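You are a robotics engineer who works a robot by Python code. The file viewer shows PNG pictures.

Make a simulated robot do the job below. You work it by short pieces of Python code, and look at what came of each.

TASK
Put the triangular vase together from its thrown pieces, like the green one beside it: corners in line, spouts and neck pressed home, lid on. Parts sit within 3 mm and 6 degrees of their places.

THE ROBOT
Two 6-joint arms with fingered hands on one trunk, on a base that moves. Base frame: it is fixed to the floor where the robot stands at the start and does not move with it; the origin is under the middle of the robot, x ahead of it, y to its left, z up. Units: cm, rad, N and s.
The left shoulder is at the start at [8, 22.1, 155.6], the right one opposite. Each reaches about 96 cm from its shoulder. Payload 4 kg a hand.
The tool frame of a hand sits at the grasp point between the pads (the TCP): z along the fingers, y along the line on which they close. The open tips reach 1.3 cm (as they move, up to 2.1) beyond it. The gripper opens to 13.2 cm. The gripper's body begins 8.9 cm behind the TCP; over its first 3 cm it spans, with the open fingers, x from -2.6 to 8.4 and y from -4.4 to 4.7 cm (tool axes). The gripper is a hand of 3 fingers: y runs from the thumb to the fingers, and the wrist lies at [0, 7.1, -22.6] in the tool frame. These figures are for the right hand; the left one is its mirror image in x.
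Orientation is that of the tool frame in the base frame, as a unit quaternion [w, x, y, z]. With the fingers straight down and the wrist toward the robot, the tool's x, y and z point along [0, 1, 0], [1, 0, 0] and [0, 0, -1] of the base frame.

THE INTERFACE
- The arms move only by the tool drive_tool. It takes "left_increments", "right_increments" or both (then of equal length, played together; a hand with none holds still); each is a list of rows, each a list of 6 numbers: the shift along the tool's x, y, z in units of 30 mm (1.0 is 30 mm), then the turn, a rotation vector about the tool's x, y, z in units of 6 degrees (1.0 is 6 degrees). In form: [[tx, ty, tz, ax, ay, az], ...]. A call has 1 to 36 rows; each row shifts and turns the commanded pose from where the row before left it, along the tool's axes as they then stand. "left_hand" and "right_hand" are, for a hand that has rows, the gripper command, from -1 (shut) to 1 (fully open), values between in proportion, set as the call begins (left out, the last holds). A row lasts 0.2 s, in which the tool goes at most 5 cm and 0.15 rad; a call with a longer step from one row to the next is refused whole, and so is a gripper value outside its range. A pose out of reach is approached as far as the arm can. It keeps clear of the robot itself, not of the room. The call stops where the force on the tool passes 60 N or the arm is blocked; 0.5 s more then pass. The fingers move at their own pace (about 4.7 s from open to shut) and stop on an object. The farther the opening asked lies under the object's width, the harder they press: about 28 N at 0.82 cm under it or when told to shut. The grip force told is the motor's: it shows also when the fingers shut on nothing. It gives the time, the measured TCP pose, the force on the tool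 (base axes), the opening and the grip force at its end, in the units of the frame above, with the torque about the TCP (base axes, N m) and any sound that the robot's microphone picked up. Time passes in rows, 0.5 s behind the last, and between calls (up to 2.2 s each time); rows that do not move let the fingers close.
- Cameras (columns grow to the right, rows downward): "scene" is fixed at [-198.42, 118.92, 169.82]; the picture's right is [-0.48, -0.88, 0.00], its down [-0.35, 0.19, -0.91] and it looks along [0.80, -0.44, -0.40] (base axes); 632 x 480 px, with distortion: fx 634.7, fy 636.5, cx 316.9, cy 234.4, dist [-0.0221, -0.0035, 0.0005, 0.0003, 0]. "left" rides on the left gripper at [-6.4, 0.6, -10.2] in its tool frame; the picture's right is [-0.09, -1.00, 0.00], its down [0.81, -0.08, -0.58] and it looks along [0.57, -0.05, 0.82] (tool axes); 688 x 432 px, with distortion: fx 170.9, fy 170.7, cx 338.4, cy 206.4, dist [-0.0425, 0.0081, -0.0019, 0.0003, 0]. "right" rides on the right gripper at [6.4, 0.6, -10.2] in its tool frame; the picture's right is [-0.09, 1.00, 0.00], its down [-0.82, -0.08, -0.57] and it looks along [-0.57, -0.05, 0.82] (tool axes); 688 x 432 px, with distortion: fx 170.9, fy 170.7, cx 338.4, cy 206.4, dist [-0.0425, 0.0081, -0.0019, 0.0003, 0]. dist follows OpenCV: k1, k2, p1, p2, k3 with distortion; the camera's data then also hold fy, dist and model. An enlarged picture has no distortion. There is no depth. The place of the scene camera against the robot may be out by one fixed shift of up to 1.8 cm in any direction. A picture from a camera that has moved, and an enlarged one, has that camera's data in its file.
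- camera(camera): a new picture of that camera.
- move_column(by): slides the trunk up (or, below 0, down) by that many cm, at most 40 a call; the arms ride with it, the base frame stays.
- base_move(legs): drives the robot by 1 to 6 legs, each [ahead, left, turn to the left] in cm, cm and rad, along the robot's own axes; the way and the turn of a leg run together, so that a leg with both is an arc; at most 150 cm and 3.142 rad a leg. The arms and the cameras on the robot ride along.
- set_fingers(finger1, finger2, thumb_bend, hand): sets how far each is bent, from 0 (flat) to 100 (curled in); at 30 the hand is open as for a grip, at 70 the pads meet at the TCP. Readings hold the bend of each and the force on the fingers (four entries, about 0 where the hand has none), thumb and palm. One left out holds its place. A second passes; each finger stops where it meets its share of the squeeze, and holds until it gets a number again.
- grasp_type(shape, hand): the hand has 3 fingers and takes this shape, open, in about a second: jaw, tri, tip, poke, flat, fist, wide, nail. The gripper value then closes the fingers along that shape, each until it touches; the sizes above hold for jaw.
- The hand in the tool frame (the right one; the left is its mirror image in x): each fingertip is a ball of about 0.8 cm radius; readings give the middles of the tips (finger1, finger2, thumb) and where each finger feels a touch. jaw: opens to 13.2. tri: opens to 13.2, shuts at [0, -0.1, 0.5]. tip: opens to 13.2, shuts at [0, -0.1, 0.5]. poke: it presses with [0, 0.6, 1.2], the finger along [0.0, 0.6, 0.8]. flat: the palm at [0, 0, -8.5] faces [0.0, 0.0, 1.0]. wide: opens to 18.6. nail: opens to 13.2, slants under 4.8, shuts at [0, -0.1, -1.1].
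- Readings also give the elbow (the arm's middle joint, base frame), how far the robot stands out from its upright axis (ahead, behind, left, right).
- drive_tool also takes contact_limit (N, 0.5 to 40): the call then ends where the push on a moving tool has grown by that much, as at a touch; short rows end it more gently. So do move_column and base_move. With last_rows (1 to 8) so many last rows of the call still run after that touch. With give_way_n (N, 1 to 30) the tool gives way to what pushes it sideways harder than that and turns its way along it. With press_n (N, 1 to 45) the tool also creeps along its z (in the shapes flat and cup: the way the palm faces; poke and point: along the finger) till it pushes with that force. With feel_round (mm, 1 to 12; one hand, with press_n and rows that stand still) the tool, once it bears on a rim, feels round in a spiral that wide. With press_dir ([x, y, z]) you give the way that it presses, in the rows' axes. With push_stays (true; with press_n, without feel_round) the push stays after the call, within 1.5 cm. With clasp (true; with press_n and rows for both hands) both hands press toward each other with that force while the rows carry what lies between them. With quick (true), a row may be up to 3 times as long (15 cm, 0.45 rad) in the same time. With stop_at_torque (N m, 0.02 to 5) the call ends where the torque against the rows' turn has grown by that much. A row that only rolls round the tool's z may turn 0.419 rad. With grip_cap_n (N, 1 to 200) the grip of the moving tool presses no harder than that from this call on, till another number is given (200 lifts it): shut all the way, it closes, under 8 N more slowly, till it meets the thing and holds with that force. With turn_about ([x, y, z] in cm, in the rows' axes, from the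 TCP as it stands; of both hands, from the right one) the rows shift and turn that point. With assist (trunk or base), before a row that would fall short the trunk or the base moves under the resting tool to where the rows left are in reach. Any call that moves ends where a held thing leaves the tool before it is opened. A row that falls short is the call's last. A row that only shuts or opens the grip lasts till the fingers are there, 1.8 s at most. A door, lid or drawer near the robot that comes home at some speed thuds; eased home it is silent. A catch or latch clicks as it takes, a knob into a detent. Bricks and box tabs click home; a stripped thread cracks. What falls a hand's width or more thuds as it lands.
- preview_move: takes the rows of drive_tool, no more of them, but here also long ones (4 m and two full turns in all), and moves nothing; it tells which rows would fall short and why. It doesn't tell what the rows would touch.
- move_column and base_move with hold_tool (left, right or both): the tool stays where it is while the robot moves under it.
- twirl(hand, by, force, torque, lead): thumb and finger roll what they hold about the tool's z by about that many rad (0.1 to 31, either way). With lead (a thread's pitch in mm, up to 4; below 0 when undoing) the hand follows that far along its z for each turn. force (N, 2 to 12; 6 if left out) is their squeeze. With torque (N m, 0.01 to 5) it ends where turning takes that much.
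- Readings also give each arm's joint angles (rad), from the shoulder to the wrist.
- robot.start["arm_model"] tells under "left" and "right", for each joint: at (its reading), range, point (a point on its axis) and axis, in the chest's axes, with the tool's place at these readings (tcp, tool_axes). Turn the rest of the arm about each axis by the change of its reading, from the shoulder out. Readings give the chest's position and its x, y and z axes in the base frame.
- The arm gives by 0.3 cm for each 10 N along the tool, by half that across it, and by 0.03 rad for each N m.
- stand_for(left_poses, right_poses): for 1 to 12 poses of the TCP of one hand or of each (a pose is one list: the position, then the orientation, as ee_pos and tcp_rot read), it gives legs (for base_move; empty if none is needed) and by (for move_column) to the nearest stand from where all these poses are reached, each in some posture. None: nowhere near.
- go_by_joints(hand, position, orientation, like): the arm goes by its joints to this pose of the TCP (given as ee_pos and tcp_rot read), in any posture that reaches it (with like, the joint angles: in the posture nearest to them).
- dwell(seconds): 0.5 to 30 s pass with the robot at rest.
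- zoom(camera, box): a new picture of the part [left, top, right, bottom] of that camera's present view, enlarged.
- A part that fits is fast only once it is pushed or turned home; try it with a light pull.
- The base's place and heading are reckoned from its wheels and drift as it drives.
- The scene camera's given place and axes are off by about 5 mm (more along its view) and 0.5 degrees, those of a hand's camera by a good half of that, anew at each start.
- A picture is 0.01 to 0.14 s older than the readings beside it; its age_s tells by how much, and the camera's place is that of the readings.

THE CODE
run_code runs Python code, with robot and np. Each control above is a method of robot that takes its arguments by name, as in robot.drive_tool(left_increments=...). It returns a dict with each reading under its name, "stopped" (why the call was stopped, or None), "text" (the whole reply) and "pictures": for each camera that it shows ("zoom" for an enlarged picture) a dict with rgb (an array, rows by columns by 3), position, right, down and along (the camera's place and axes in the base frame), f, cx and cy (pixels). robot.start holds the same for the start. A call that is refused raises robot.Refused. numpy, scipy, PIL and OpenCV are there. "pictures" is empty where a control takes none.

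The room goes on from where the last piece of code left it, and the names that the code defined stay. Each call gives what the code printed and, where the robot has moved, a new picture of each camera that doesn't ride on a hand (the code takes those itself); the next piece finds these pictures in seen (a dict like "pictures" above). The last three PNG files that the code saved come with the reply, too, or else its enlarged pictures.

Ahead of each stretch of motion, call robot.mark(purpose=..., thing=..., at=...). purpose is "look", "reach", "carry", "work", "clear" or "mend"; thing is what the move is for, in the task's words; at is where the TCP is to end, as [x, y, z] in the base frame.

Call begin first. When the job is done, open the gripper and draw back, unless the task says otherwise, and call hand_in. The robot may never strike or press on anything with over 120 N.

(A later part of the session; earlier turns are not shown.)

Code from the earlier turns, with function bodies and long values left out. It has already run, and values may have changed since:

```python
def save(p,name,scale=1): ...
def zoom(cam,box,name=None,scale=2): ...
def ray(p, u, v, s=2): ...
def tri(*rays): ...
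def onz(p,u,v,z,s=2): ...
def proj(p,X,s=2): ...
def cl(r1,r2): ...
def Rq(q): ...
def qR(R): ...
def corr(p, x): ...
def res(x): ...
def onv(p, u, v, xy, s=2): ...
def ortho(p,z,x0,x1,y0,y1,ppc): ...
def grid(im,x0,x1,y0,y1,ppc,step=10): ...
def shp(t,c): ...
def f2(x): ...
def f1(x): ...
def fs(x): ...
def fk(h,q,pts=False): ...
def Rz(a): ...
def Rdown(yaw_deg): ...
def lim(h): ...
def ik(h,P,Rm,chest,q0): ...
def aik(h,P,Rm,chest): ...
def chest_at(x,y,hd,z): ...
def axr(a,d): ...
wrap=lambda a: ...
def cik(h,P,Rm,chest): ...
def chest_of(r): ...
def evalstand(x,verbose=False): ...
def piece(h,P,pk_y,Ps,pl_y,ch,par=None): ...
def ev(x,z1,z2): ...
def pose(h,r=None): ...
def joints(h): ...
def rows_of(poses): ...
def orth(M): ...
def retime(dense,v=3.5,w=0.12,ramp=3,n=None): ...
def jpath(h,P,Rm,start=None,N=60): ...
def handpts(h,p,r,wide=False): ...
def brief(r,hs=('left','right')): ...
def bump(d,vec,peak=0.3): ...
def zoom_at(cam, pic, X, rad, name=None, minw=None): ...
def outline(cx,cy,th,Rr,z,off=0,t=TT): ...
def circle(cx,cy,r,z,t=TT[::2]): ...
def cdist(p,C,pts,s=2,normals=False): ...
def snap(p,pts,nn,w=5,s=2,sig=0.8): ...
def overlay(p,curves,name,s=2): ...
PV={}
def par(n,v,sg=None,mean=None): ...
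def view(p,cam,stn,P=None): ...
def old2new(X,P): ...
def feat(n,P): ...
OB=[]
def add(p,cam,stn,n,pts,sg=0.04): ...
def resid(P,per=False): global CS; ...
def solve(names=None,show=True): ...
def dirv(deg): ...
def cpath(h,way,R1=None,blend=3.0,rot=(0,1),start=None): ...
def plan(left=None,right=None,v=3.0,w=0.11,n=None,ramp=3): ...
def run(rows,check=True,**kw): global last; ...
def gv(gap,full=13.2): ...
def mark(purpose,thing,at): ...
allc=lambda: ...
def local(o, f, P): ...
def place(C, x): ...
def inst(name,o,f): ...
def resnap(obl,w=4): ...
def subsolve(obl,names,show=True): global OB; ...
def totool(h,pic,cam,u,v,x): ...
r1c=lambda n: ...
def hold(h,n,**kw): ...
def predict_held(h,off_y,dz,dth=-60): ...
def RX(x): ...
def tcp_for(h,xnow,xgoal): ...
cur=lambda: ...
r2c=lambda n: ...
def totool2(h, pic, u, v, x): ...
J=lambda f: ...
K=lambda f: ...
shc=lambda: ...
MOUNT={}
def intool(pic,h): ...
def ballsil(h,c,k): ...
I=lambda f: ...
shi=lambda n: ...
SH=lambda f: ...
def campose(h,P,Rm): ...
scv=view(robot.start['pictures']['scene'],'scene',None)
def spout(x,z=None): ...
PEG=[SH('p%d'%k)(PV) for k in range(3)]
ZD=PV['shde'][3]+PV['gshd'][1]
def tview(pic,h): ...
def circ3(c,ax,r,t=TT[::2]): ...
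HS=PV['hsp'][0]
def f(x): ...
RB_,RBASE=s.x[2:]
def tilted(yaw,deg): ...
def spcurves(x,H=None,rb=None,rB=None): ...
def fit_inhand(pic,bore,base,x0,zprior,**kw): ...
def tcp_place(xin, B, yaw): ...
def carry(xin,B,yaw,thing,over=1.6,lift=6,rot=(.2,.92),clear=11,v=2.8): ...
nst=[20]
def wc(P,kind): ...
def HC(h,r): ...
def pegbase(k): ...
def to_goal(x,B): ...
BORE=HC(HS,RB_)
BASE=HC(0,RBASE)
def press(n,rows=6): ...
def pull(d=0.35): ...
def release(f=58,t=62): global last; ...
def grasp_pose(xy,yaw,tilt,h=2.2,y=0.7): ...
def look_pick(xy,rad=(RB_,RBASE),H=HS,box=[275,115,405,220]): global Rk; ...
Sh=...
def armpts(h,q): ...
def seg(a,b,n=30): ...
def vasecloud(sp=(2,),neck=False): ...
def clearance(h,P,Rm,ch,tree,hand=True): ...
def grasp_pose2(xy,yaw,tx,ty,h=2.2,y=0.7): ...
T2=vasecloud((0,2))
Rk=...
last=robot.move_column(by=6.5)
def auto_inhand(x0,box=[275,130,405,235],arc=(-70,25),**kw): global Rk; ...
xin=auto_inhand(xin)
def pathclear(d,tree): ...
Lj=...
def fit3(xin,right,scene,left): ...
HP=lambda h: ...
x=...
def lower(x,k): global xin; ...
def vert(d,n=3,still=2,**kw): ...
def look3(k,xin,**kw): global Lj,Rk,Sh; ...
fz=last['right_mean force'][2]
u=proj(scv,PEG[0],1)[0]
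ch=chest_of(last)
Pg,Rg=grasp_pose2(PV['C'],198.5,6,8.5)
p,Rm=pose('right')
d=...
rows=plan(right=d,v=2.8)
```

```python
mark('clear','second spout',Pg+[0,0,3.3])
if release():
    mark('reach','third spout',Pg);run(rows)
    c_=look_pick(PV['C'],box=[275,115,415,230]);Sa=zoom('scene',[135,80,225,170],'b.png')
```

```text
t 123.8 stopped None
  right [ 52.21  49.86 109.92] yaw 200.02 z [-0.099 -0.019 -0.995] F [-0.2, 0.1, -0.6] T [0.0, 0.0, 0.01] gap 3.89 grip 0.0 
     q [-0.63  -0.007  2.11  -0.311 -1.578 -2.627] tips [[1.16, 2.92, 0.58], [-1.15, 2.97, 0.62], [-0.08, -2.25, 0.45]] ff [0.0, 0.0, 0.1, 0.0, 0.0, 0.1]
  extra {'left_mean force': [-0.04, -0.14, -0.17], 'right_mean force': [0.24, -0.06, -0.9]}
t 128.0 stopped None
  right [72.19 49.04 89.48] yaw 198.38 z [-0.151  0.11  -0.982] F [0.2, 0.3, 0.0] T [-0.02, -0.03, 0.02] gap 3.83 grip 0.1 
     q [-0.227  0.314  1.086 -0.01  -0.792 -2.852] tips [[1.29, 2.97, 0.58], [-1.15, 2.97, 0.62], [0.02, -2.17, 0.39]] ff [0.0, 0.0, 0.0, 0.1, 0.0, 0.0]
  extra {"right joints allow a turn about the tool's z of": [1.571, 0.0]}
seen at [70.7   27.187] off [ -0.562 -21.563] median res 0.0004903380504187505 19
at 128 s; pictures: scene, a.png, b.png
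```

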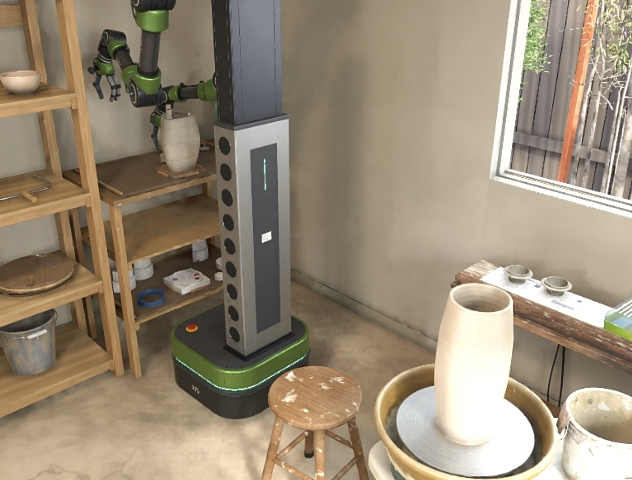

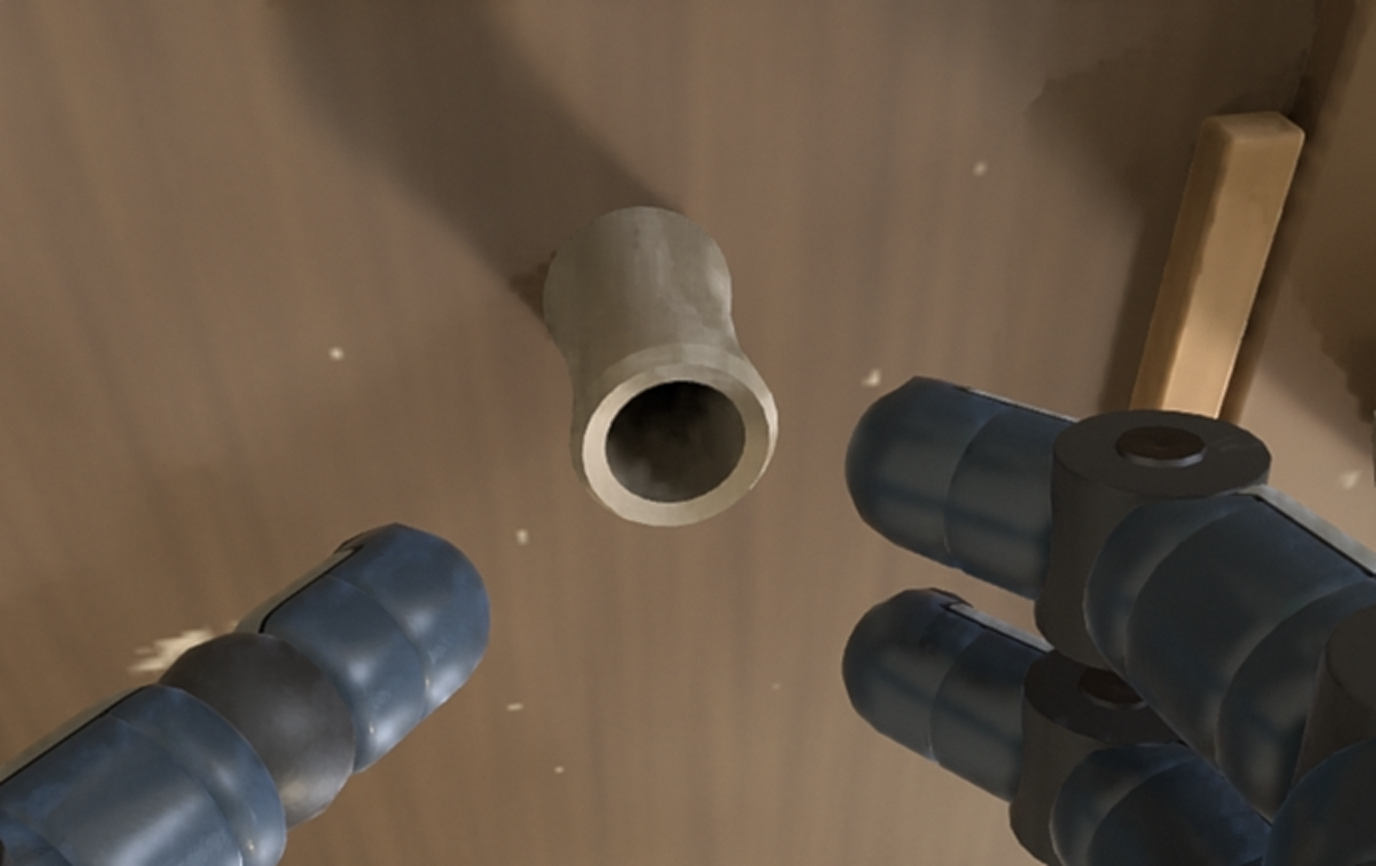

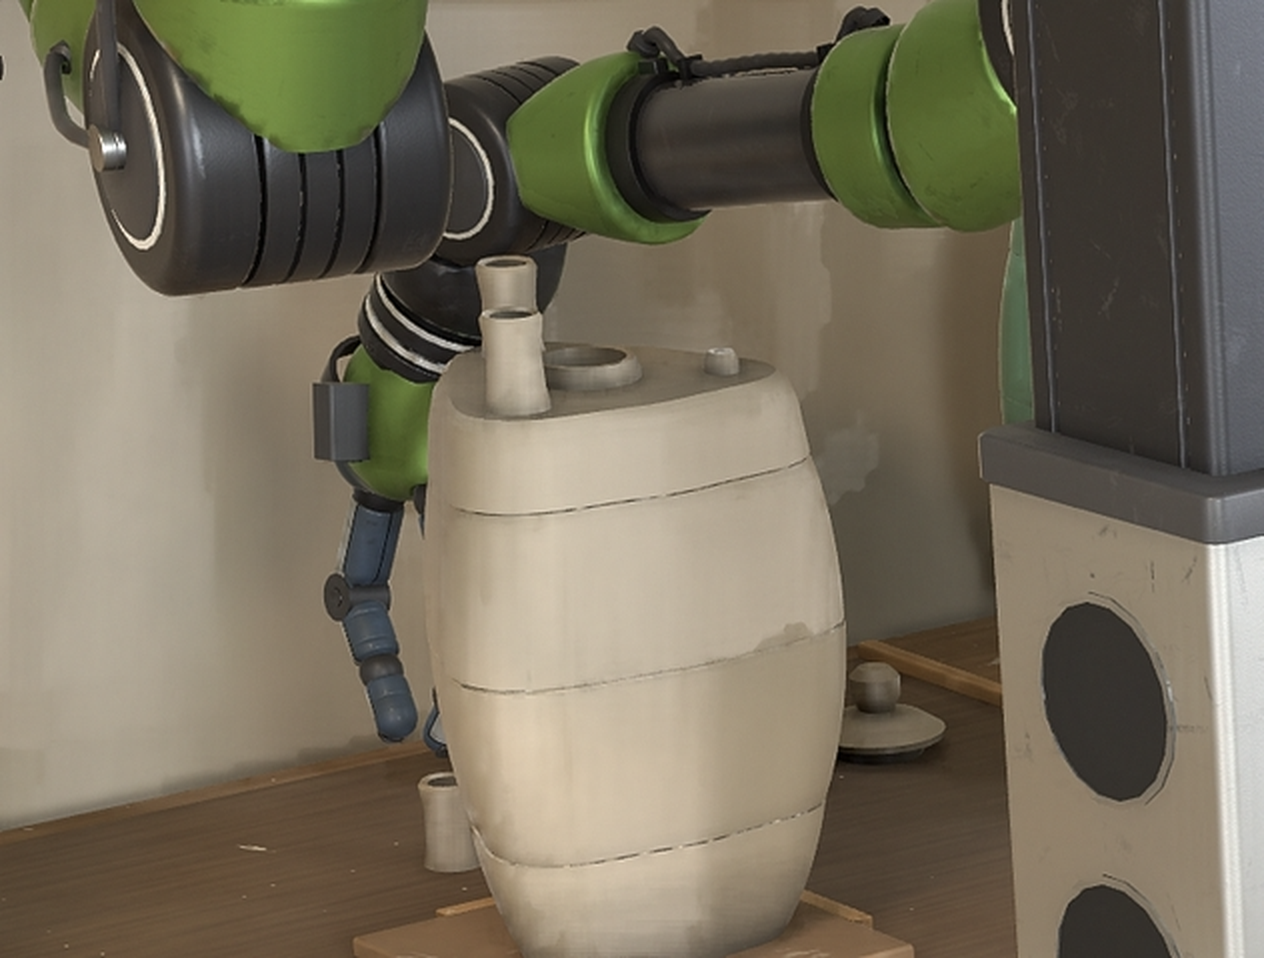

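```python
print(brief(last) if callable(brief) else '')
```

```text
t 128.0 stopped None
  left [ 66.51  70.12 114.5 ] yaw 212.87 z [ 0.001  0.002 -1.   ] F [-0.1, 0.3, -1.0] T [0.03, -0.03, 0.0] gap 4.87 grip 0.1 
     q [-0.215  0.332  1.794 -0.3   -1.485 -2.74 ] tips [[-1.13, 3.15, 0.45], [1.24, 3.23, 0.49], [-0.03, -3.32, 0.41]] ff [0.1, 0.1, 0.0, 0.1, 0.1, 0.0]
  right [72.19 49.04 89.48] yaw 198.38 z [-0.151  0.11  -0.982] F [0.2, 0.3, 0.0] T [-0.02, -0.03, 0.02] gap 3.83 grip 0.1 
     q [-0.227  0.314  1.086 -0.01  -0.792 -2.852] tips [[1.29, 2.97, 0.58], [-1.15, 2.97, 0.62], [0.02, -2.17, 0.39]] ff [0.0, 0.0, 0.0, 0.1, 0.0, 0.0]
  extra {"right joints allow a turn about the tool's z of": [1.571, 0.0]}
None
at 128 s; pictures: none, as the robot has not moved
```

```python
p,Rm=pose('right')
Rk=zoom('right',[270,115,410,225])
q=view(Rk,'right',None)
zb=PV['zb'][0]
C=PV['C'][:2]
overlay(q,[circle(C[0],C[1],RB_,zb+HS)[::3],circle(C[0],C[1],RBASE,zb)[::3]],'a.png')
print(Rk['rgb'].shape, RB_,RBASE, (p+Rm@MOUNT['right']['position']-Rk['position']))
```

```text
(433, 688, 3) 0.7844280044367723 1.2311756201682562 [ 0.11  -0.057 -0.057]
at 128 s; pictures: a.png
```

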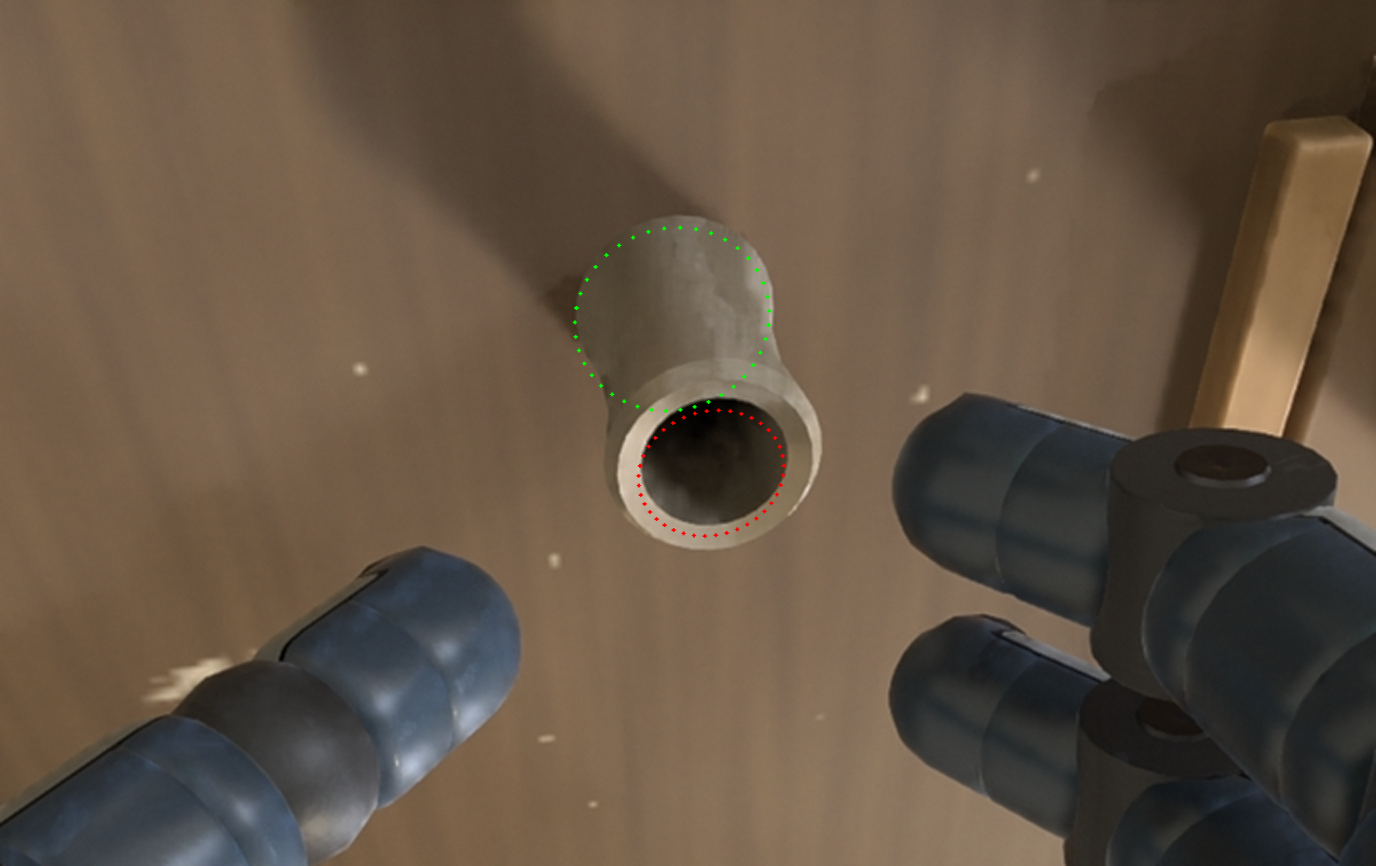

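```python
xy=onz(q,714.5,461,zb+HS)[:2]; print(xy)
xy2=onz(q,676,308,zb)[:2]; print(xy2)
xy=xy+(p+Rm@MOUNT['right']['position']-Rk['position'])[:2]
Pg,Rg=grasp_pose2(xy,198.5,6,8.5);print(xy,Pg,Pg-p, Rg)
d=cpath('right',[Pg+[0,0,2.2],Pg],Rg,blend=.6)
print(pathclear(d,T2))
rows=plan(right=d,v=1.0,ramp=2)
print(robot.preview_move(**rows)['text'])
```

```text
[71.268 48.575]
[71.262 48.543]
[71.379 48.518] [72.111 48.685 86.003] [-0.079 -0.355 -3.477] [[ 0.299 -0.943 -0.145]
 [-0.943 -0.316  0.107]
 [-0.147  0.105 -0.984]]
1.95
right 6 rows; min margin 0.14 max joint step 0.05
every row is in reach
right fingertips at the last pose, as now bent (base frame): [[69.4, 46.7, 85.6], [68.7, 48.9, 85.8], [74.0, 49.4, 85.3]]
at 128 s; pictures: scene
```

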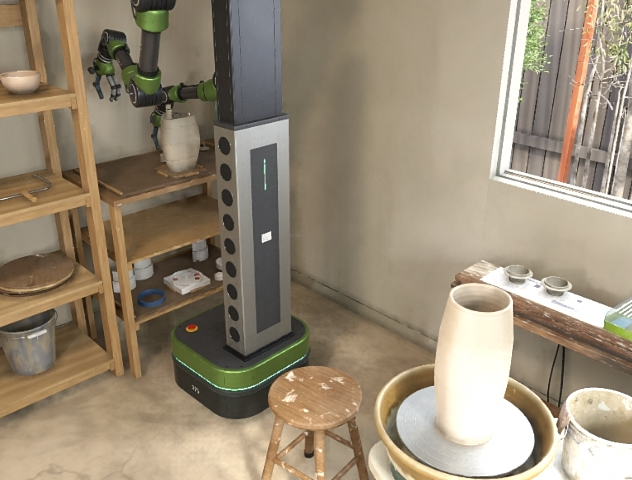

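```python
mark('reach','third spout',Pg)
run(rows,check=False,contact_limit=5)
p,Rm=pose('right')
Rk=zoom('right',[270,125,410,235]);q=view(Rk,'right',None)
xy0=np.array([71.266,48.56])
overlay(q,[circle(*xy0,RB_,zb+HS)[::3],circle(*xy0,RBASE,zb)[::3]],'a.png')
cor=(p+Rm@MOUNT['right']['position']-Rk['position']);print(cor, Rm.T@(np.r_[xy0,zb+2.2]+cor-p))
```

```text
t 130.2 stopped None
  right [72.08 48.69 86.11] yaw 198.33 z [-0.142  0.113 -0.983] F [0.4, -0.7, -0.1] T [-0.01, -0.01, 0.01] gap 3.83 grip 0.1 
     q [-0.222  0.34   0.937 -0.014 -0.661 -2.854] tips [[1.29, 2.97, 0.58], [-1.15, 2.97, 0.62], [0.02, -2.17, 0.39]] ff [0.0, 0.0, 0.0, 0.0, 0.0, 0.0]
  extra {"right joints allow a turn about the tool's z of": [1.222, 0.0]}
[ 0.148 -0.116  0.168] [0.089 0.67  0.418]
at 130 s; pictures: scene, a.png
```

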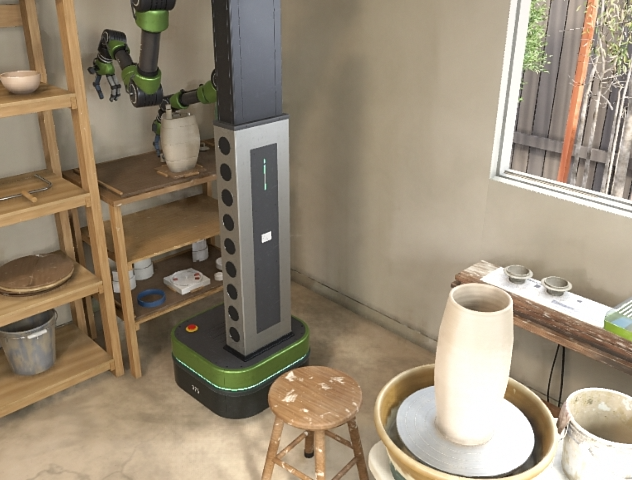

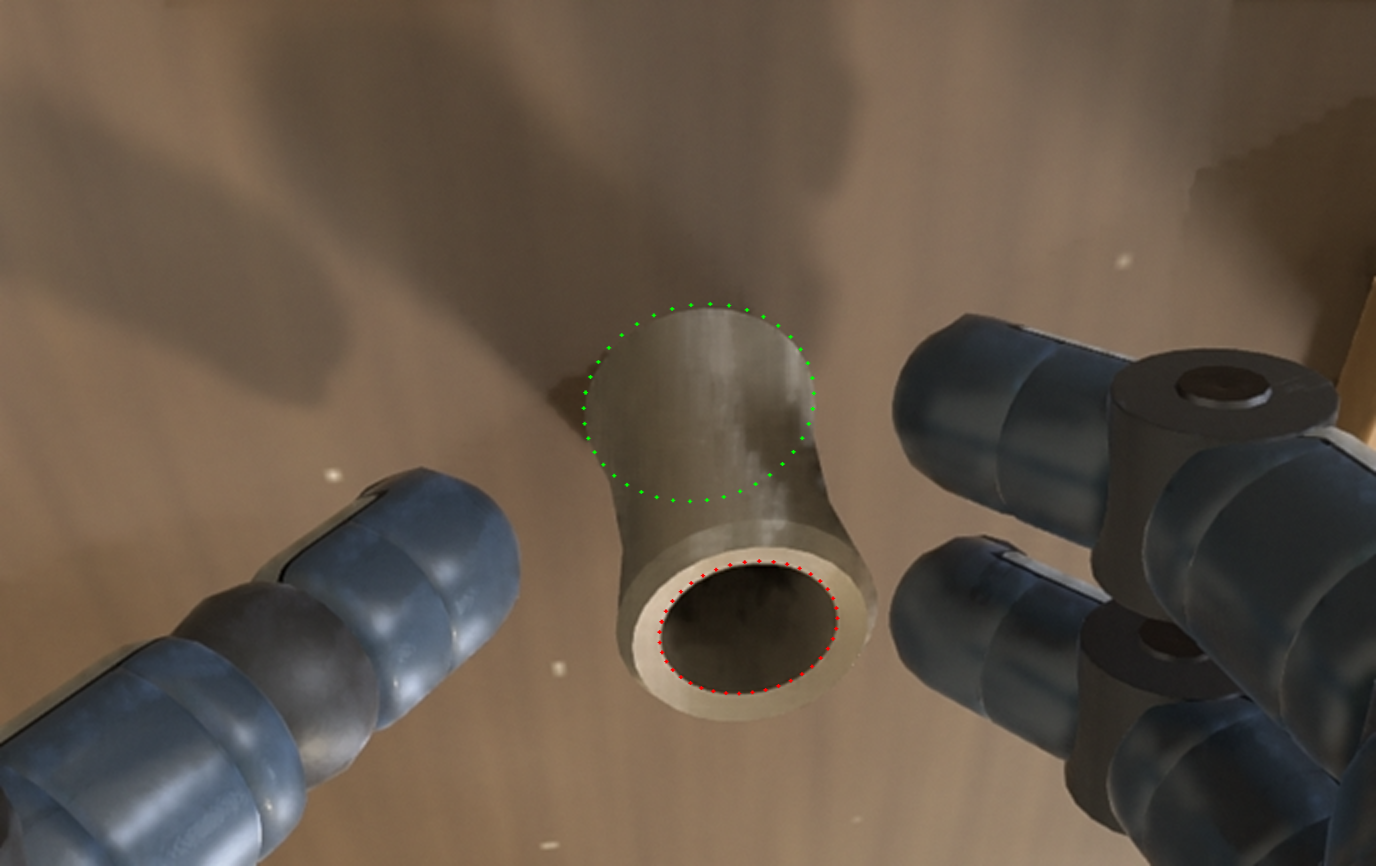

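```python
last=robot.set_fingers(finger1=66,finger2=66,thumb_bend=74,hand='right');brief(last,['right'])
p,Rm=pose('right');ax=Rm.T@[0,0,1.]
x0=np.r_[Rm.T@(np.r_[xy0,zb]+cor-p),ax[:2]/-ax[2]];print(x0,np.degrees(x0[3:]))
Rk=zoom('right',[275,130,405,235]);qt=tview(Rk,'right')
overlay(qt,[c[::3] for c in spcurves(x0)[:2]],'a.png')
print(last['text'])
```

```text
t 131.3 stopped None
  right [71.99 48.51 86.12] yaw 198.32 z [-0.14   0.112 -0.984] F [-0.1, -0.9, 2.0] T [-0.02, 0.05, 0.03] gap 1.33 grip 15.7 
     q [-0.22   0.342  0.939 -0.012 -0.663 -2.857] tips [[1.21, 1.67, 0.65], [-1.24, 2.17, 0.77], [-0.04, -0.91, 0.51]] ff [7.9, 8.5, 0.0, 0.0, 14.9, 0.1]
  extra {'left_mean force': [0.04, -0.25, -0.02], 'right_mean force': [0.37, -0.09, 1.22], 'right_touch': [[0.63, 1.53, 0.8], [-1.07, 1.66, 0.66], [-0.15, -0.29, 0.45]]}
[ 0.276  0.311  2.599 -0.152  0.101] [-8.716  5.771]
time: 131.3
left_ee_pos: [66.48, 70.1, 114.51]
left_tcp_rot: [-0.001, 0.878, -0.478, 0.0]
left_ft_force: [0.5, 0.2, 0.4]
left_mean force: [0.04, -0.25, -0.02]
left_torque: [0.03, 0.0, 0.0]
left_finger_gap: 4.87
left_gripper_force: 0.1
left_shape: wide
left_bend: [55.0, 55.0, 55.0]
left_finger forces: [0.0, 0.1, 0.0, 0.1, 0.0, 0.0]
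left_fingertips: [[-1.13, 3.15, 0.45], [1.24, 3.23, 0.49], [-0.03, -3.32, 0.41]]
left_joint angles: [-0.215, 0.332, 0.0, 1.794, -0.3, -1.485, -2.74]
left_elbow: [29.12, 62.6, 122.52]
right_ee_pos: [71.99, 48.51, 86.12]
right_tcp_rot: [-0.004, 0.805, -0.586, -0.09]
right_ft_force: [-0.1, -0.9, 2.0]
right_mean force: [0.37, -0.09, 1.22]
right_torque: [-0.02, 0.05, 0.03]
right_finger_gap: 1.33
right_gripper_force: 15.7
right_shape: fingers
right_bend: [64.0, 61.0, 70.0]
right_finger forces: [7.9, 8.5, 0.0, 0.0, 14.9, 0.1]
right_fingertips: [[1.21, 1.67, 0.65], [-1.24, 2.17, 0.77], [-0.04, -0.91, 0.51]]
right_touch: [[0.63, 1.53, 0.8], [-1.07, 1.66, 0.66], [-0.15, -0.29, 0.45]]
right_joint angles: [-0.22, 0.342, 0.0, 0.939, -0.012, -0.663, -2.857]
right_elbow: [40.97, 27.58, 122.55]
trunk travel left (down, up): [-81.9, 2.1]
robot x, y, heading: [12.69, 37.96, 0.313]
stands out: [68.1, 29.0, 30.6, 30.7]
chest position: [13.13, 38.05, 156.76]
chest axes: [[0.9509, 0.3095, -0.0025], [-0.3095, 0.9509, 0.0], [0.0024, 0.0007, 1.0]]
at 131 s; pictures: scene, a.png
```

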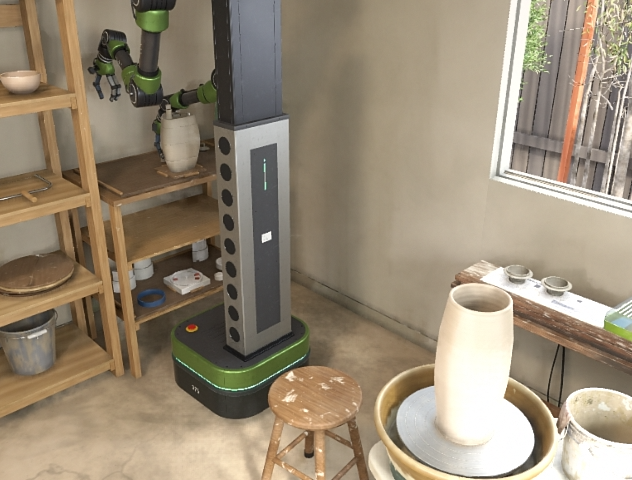

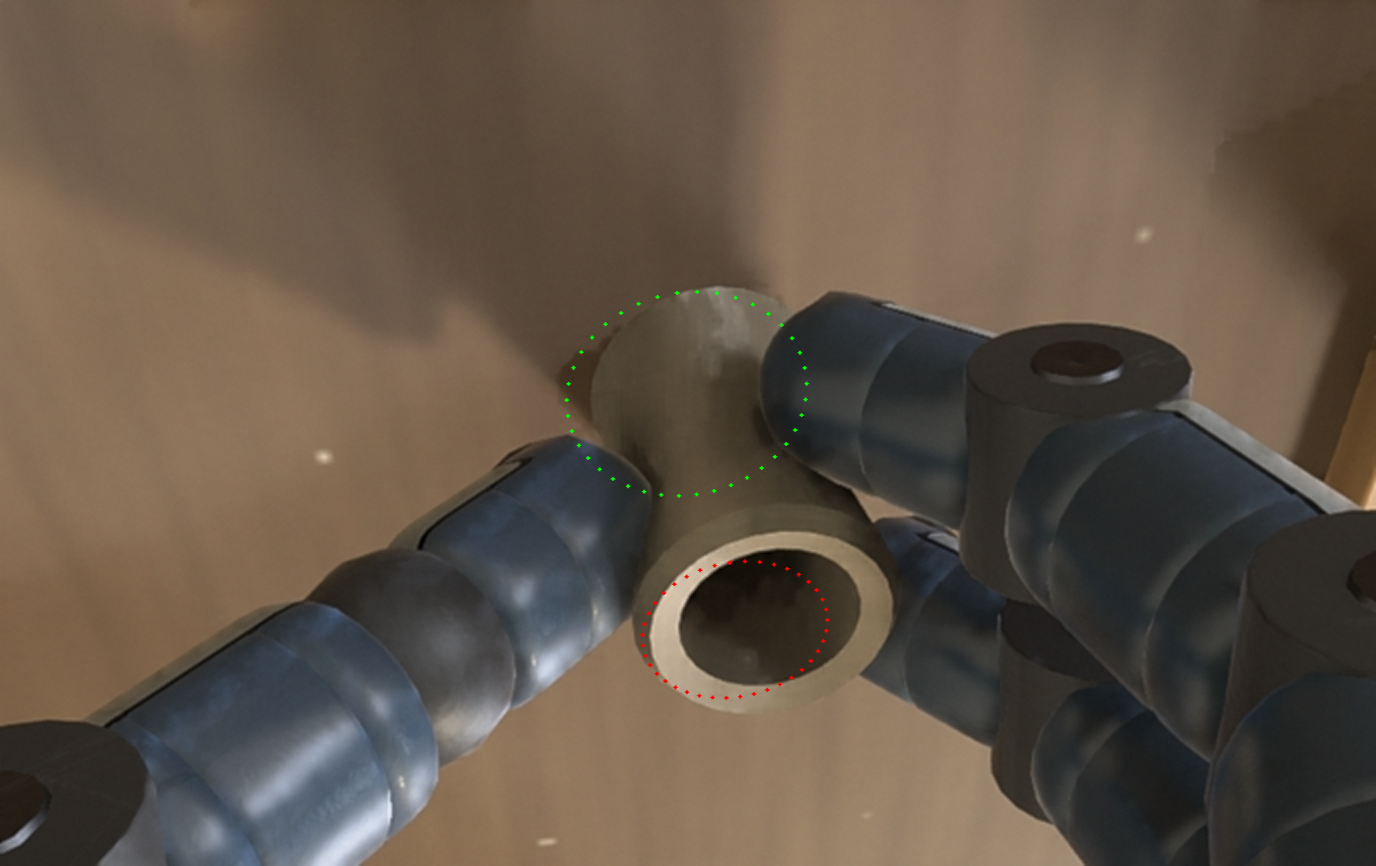

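```python
bore=[(680,625),(695,587),(735,560),(785,550),(835,565),(860,605),(845,648),(805,677),(755,686),(703,668)]
base=[(593,395),(600,360),(625,325),(665,298),(715,287),(755,291),(778,301)]
xin=fit_inhand(Rk,bore,base,x0,x0[2])
overlay(qt,[c[::3] for c in spcurves(xin)[:2]],'a.png')
ch=chest_of(last)
T2=vasecloud(sp=(0,2))
for yaw in (170,175,180,185,188,192):
    P_,R_=tcp_place(xin,np.r_[PEG[1][:2],ZD],yaw)
    tips=np.array([[1.29,2.97,.58],[-1.15,2.97,.62],[0,-2.17,.39],[1.2,4.6,-2.5],[-1.2,4.6,-2.5],[0,-4.2,-2.5]])@R_.T+P_
    print(yaw,P_,clearance('right',P_,R_,ch,T2),cik('right',P_,R_,ch)[0],T2.query(tips)[0])
```

```text
in hand [ 0.219  0.537  2.798 -0.147  0.123] tilt deg [-8.448  7.063] res 2.4867632898454284
170 [ 54.379  40.627 109.644] (np.float64(9.194123957931406), np.float64(0.3186220582866328)) [-0.383 -0.163  2.247 -0.35  -1.596 -2.315] [2.35  2.478 2.082 5.694 5.786 5.082]
175 [ 54.405  40.7   109.644] (np.float64(9.047088308836788), np.float64(0.3183837876537803)) [-0.368 -0.164  2.247 -0.301 -1.567 -2.399] [2.365 2.481 2.078 5.695 5.786 4.964]
180 [ 54.425  40.775 109.644] (np.float64(8.89628144091309), np.float64(0.31924689344971213)) [-0.354 -0.163  2.246 -0.25  -1.543 -2.484] [2.356 2.484 2.103 5.699 5.79  4.857]
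185 [ 54.437  40.852 109.644] (np.float64(8.745991269523444), np.float64(0.32120339017808774)) [-0.339 -0.16   2.244 -0.196 -1.524 -2.57 ] [2.364 2.479 2.155 5.695 5.788 4.774]
188 [ 54.442  40.899 109.644] (np.float64(8.656555100729808), np.float64(0.3228950193519142)) [-0.331 -0.159  2.243 -0.164 -1.515 -2.623] [2.378 2.478 2.186 5.694 5.786 4.728]
192 [ 54.444  40.961 109.644] (np.float64(8.538706275948513), np.float64(0.3096297857700634)) [-0.32  -0.156  2.24  -0.12  -1.505 -2.692] [2.369 2.48  2.247 5.695 5.786 4.69 ]
at 131 s; pictures: a.png
```

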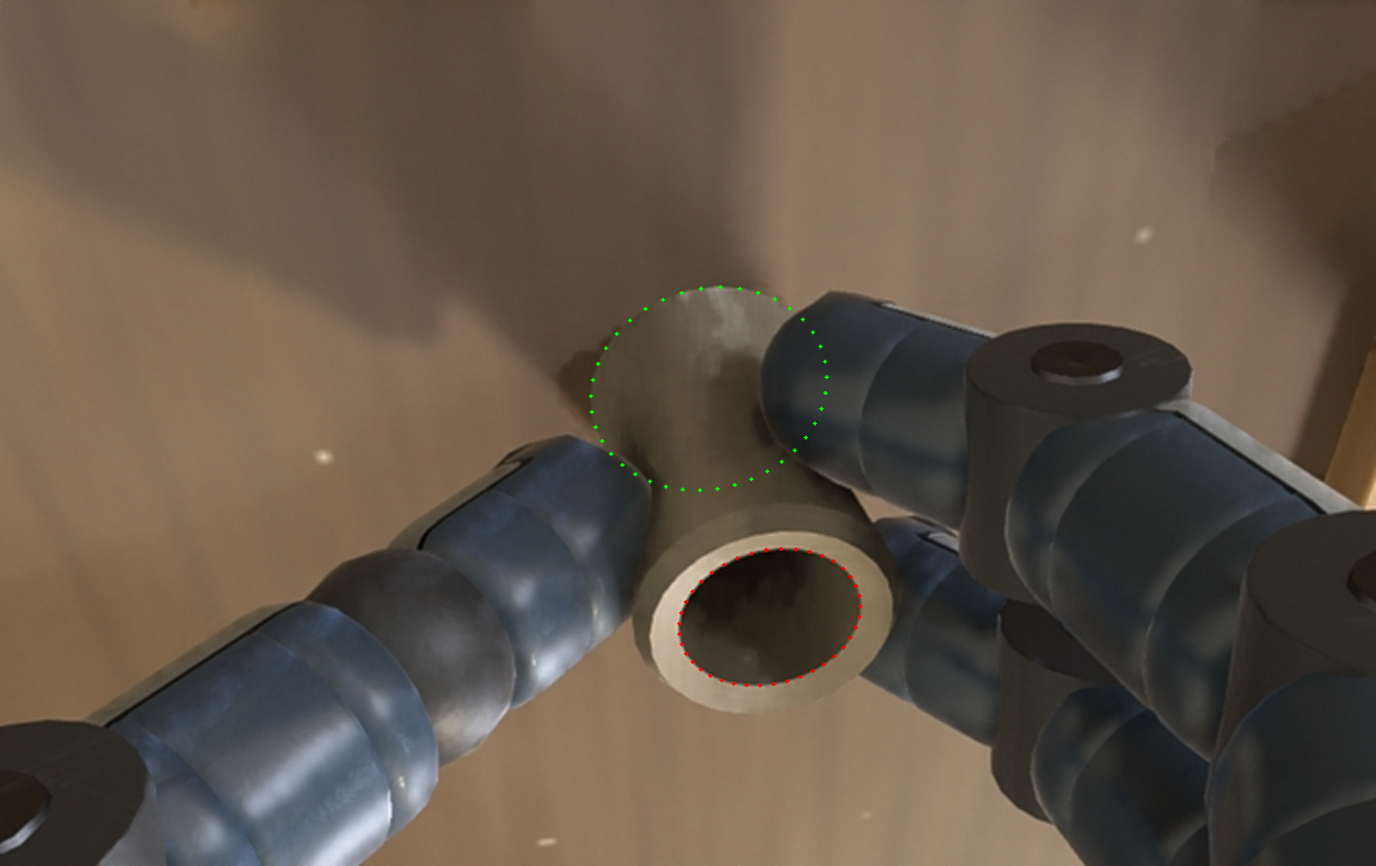

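```python
B=np.r_[PEG[1][:2]+[0.15,0],ZD+1.35]
P_,R_=tcp_place(xin,B,188);p,Rm=pose('right')
d=cpath('right',[p+[0,-.3,13],[66,41.8,P_[2]+1.8],P_+[0,0,1.8],P_],R_,blend=[5,5,2],rot=(.2,.9))
print('arm clear',pathclear(d,T2),'part clear',min(T2.query(P+R@xin[:3])[0] for P,R in d[:-12]))
rows=plan(right=d,v=2.8,w=.09)
assert pathclear(d,T2)>1.5
mark('carry','third spout',P_)
run(rows)
look3(1,xin)
```

```text
arm clear 1.91 part clear 3.150819534952084
right 18 rows; min margin 0.14 max joint step 0.11
t 135.4 stopped None
  right [ 54.62  40.97 110.81] yaw 188.82 z [-0.14   0.127 -0.982] F [0.3, -0.6, -0.5] T [0.0, 0.02, 0.01] gap 1.0 grip 16.2 
     q [-0.33  -0.147  2.278 -0.161 -1.557 -2.632] tips [[1.26, 1.29, 0.6], [-1.16, 2.1, 0.83], [-0.04, -0.91, 0.51]] ff [10.0, 9.0, 0.0, 0.1, 13.4, 0.1]
  extra {'right_touch': [[0.58, 1.23, 0.81], [-1.02, 1.59, 0.7], [-0.16, -0.27, 0.62]], "right joints allow a turn about the tool's z of": [0.873, -0.349]}
at 135 s; pictures: scene, a.png, b.png, c.png
```

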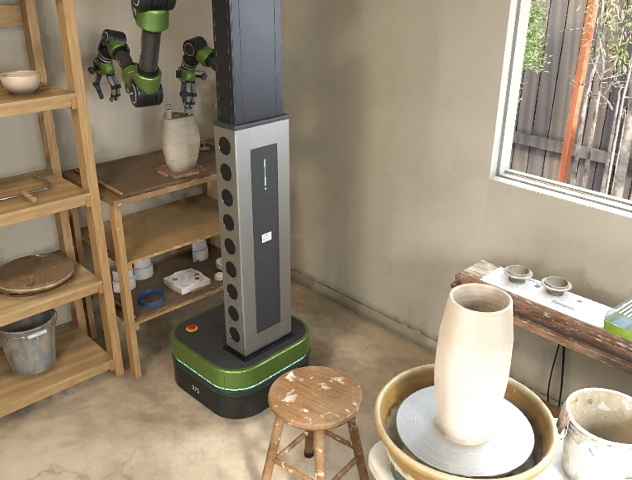

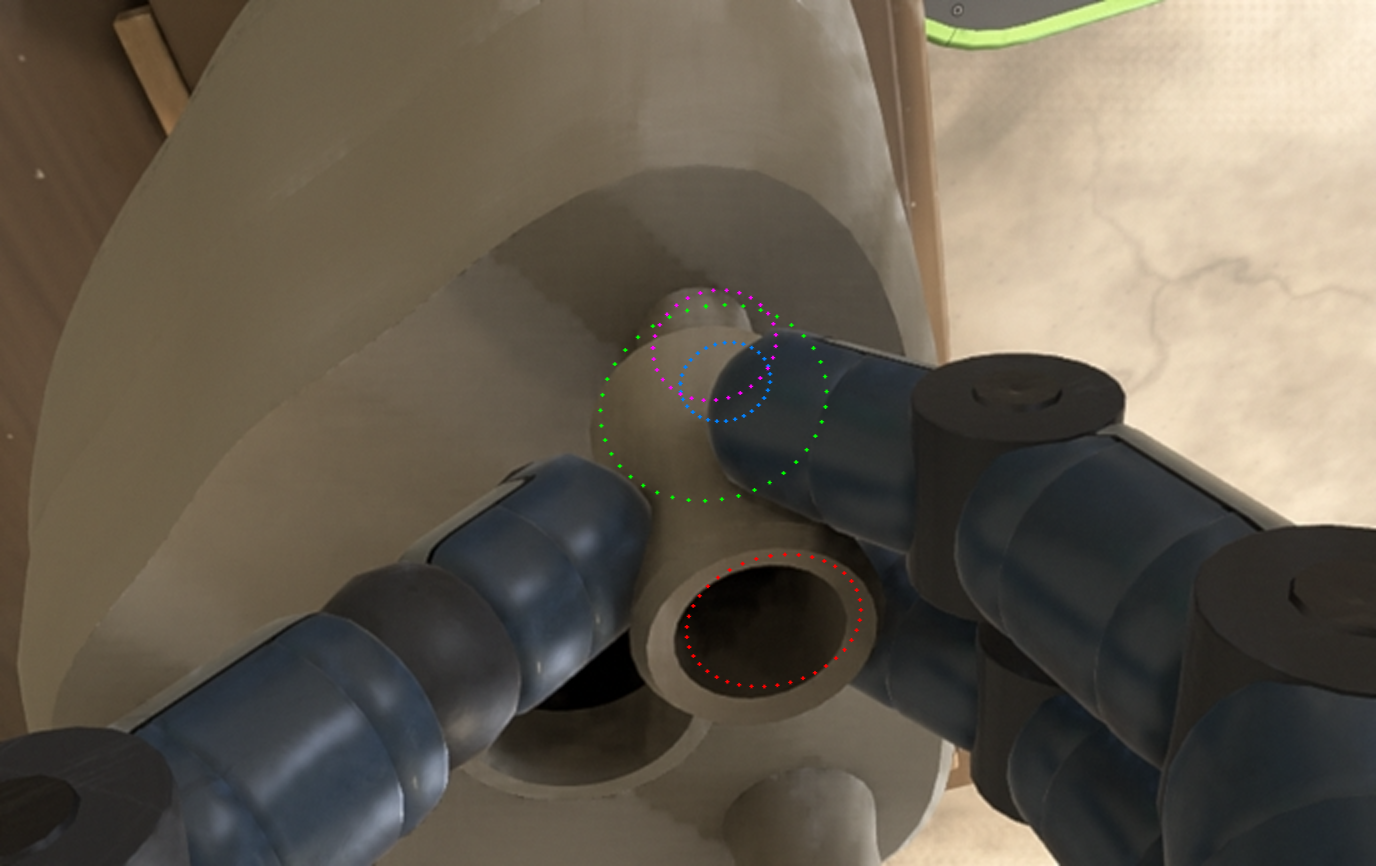

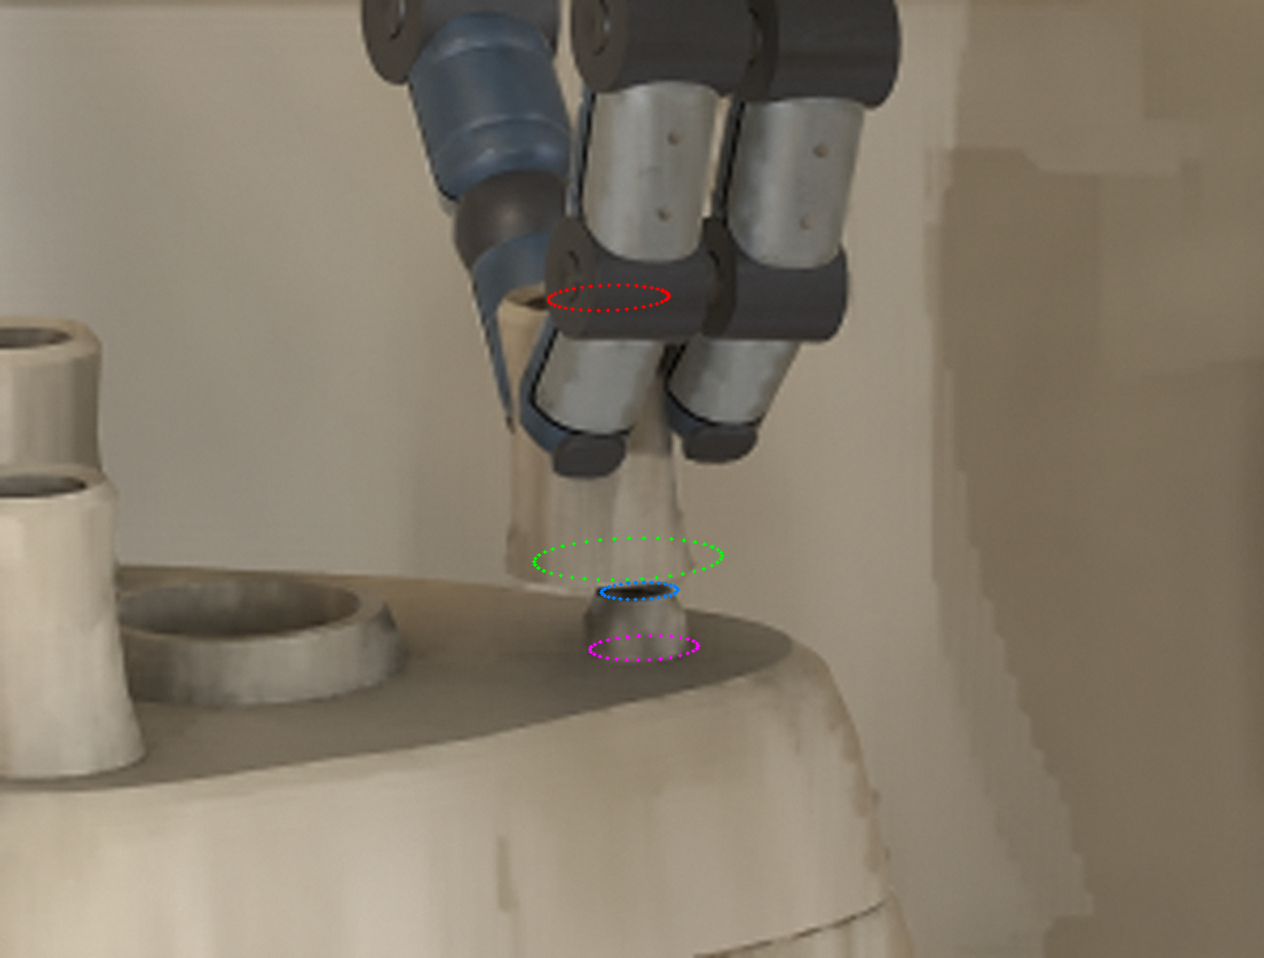

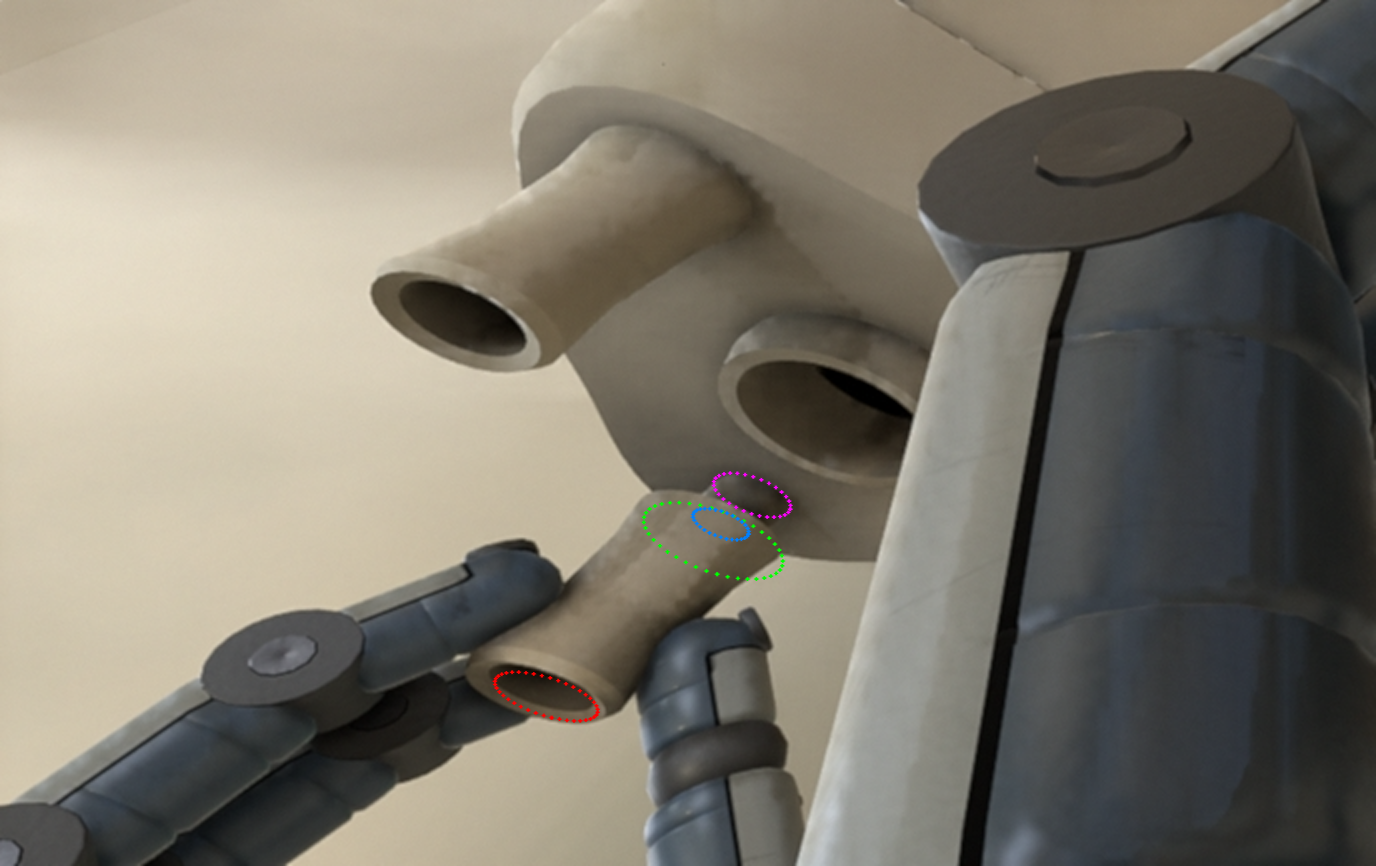

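```python
x,sr=fit3(xin,
 right=[(BORE,[(675,637),(688,602),(725,574),(770,565),(820,577),(847,615),(835,655),(795,687),(745,697),(697,680)]),
        (BASE,[(591,430),(598,395),(620,362),(660,336),(710,326),(750,331)]),
        (SH('top'),[(700,166),(620,180),(540,220),(400,325),(280,415),(200,500),(100,622),(780,180),(850,235),(890,300)]),
        (SH('cin'),[(500,765),(560,786),(620,779),(670,750),(690,722)])],
 scene=[(SH('p1'),(638,591)),(SH('cin'),[(240,581),(300,585),(358,605),(300,630),(220,636),(150,630),(160,590)]),
        (SH('top'),[(792,647),(760,625),(740,680),(600,715),(400,753)]),
        (HP(0.05),(599.5,569)),(BORE,[(522,299),(535,292),(535,305)])],
 left=[(BORE,[(495,680),(510,671),(550,676),(590,698),(598,712),(575,717),(530,706)]),
       (SH('cin'),[(738,390),(760,367),(800,362),(850,370),(900,395),(760,430),(820,465),(870,477)]),
       (SH('top'),[(600,420),(630,465),(820,559),(860,561),(520,150),(545,98),(600,87),(700,112),(850,185)]),
       (BASE,[(650,493),(680,490),(715,497),(750,515),(778,542)])])
print('base - peg',x[:3]-np.r_[PEG[1][:2],ZD],'tilt',np.degrees(x[3:]))
X=PEG[1]
overlay(view(Rk,'right',sr),[BORE(PV)[::3],BASE(PV)[::3],circle(X[0],X[1],.71,ZD)[::4],SH('top')(PV)[::2]],'a.png')
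```

```text
held [53.6151, 41.3124, 108.1146, 0.0015, -0.0229] +- [0.016 0.015 0.014 0.005 0.006]
n28 [0.0005, 0.0018, 0.0049, 0.1809, 0.0652, -0.1104] +- [0.002 0.003 0.003 0.046 0.044 0.027]
n29 [0.0004, -0.0006, -0.0033, -0.0779, -0.0283, -0.0186] +- [0.003 0.003 0.003 0.1   0.092 0.093]
n30 [0.0, 0.0, 0.0, 0.1084, -0.0202, 0.0335] +- [0.    0.    0.    0.026 0.021 0.098]
rms [0.008, 0.02, 0.046, 0.028, 0.071, 0.02, 0.044, 0.105, 0.039, 0.061, 0.048, 0.016, 0.072]
vs kinematic [-0.114  0.284  0.019  0.002 -0.022]
base - peg [0.064 0.353 1.186] tilt [ 0.089 -1.312]
at 135 s; pictures: a.png
```

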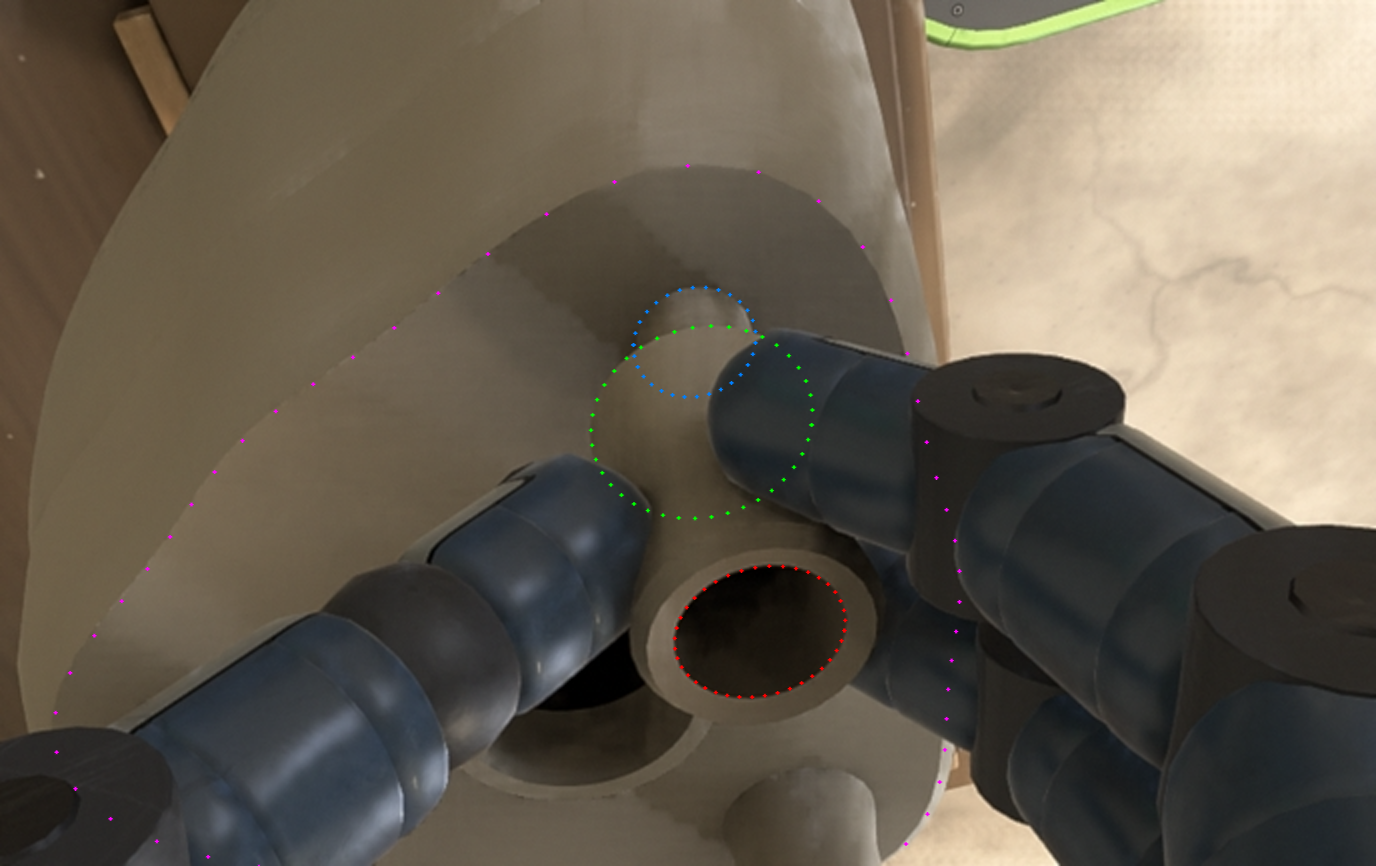

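```python
P_,R_=to_goal(x,np.r_[PEG[1][:2],ZD]);mark('carry','third spout',P_)
lower(x,1)
print([l for l in last['text'].split('\n') if 'heard' in l or 'sound' in l or 'stop' in l])
look3(1,xin)
```

```text
base - peg [0.064 0.353 1.186] tilt [ 0.089 -1.312]
right 8 rows; min margin 0.31 max joint step 0.01
t 137.7 stopped None
  right [ 54.54  40.7  109.61] yaw 188.51 z [-0.136  0.11  -0.984] F [3.1, -1.0, 1.6] T [0.05, 0.01, 0.0] gap 1.16 grip 14.6 
     q [-0.335 -0.159  2.253 -0.176 -1.531 -2.63 ] tips [[1.19, 1.63, 0.5], [-1.17, 2.37, 0.82], [0.01, -0.68, 0.41]] ff [5.1, 10.8, 0.0, 0.0, 13.9, 0.1]
  extra {'right_touch': [[0.59, 1.52, 0.57], [-1.04, 1.8, 0.68], [-0.23, -0.12, 0.44]], "right joints allow a turn about the tool's z of": [0.873, -0.349], 'heard': 'snap'}
above seat -0.02298939448436954
['heard: snap']
at 138 s; pictures: scene, a.png, b.png, c.png
```

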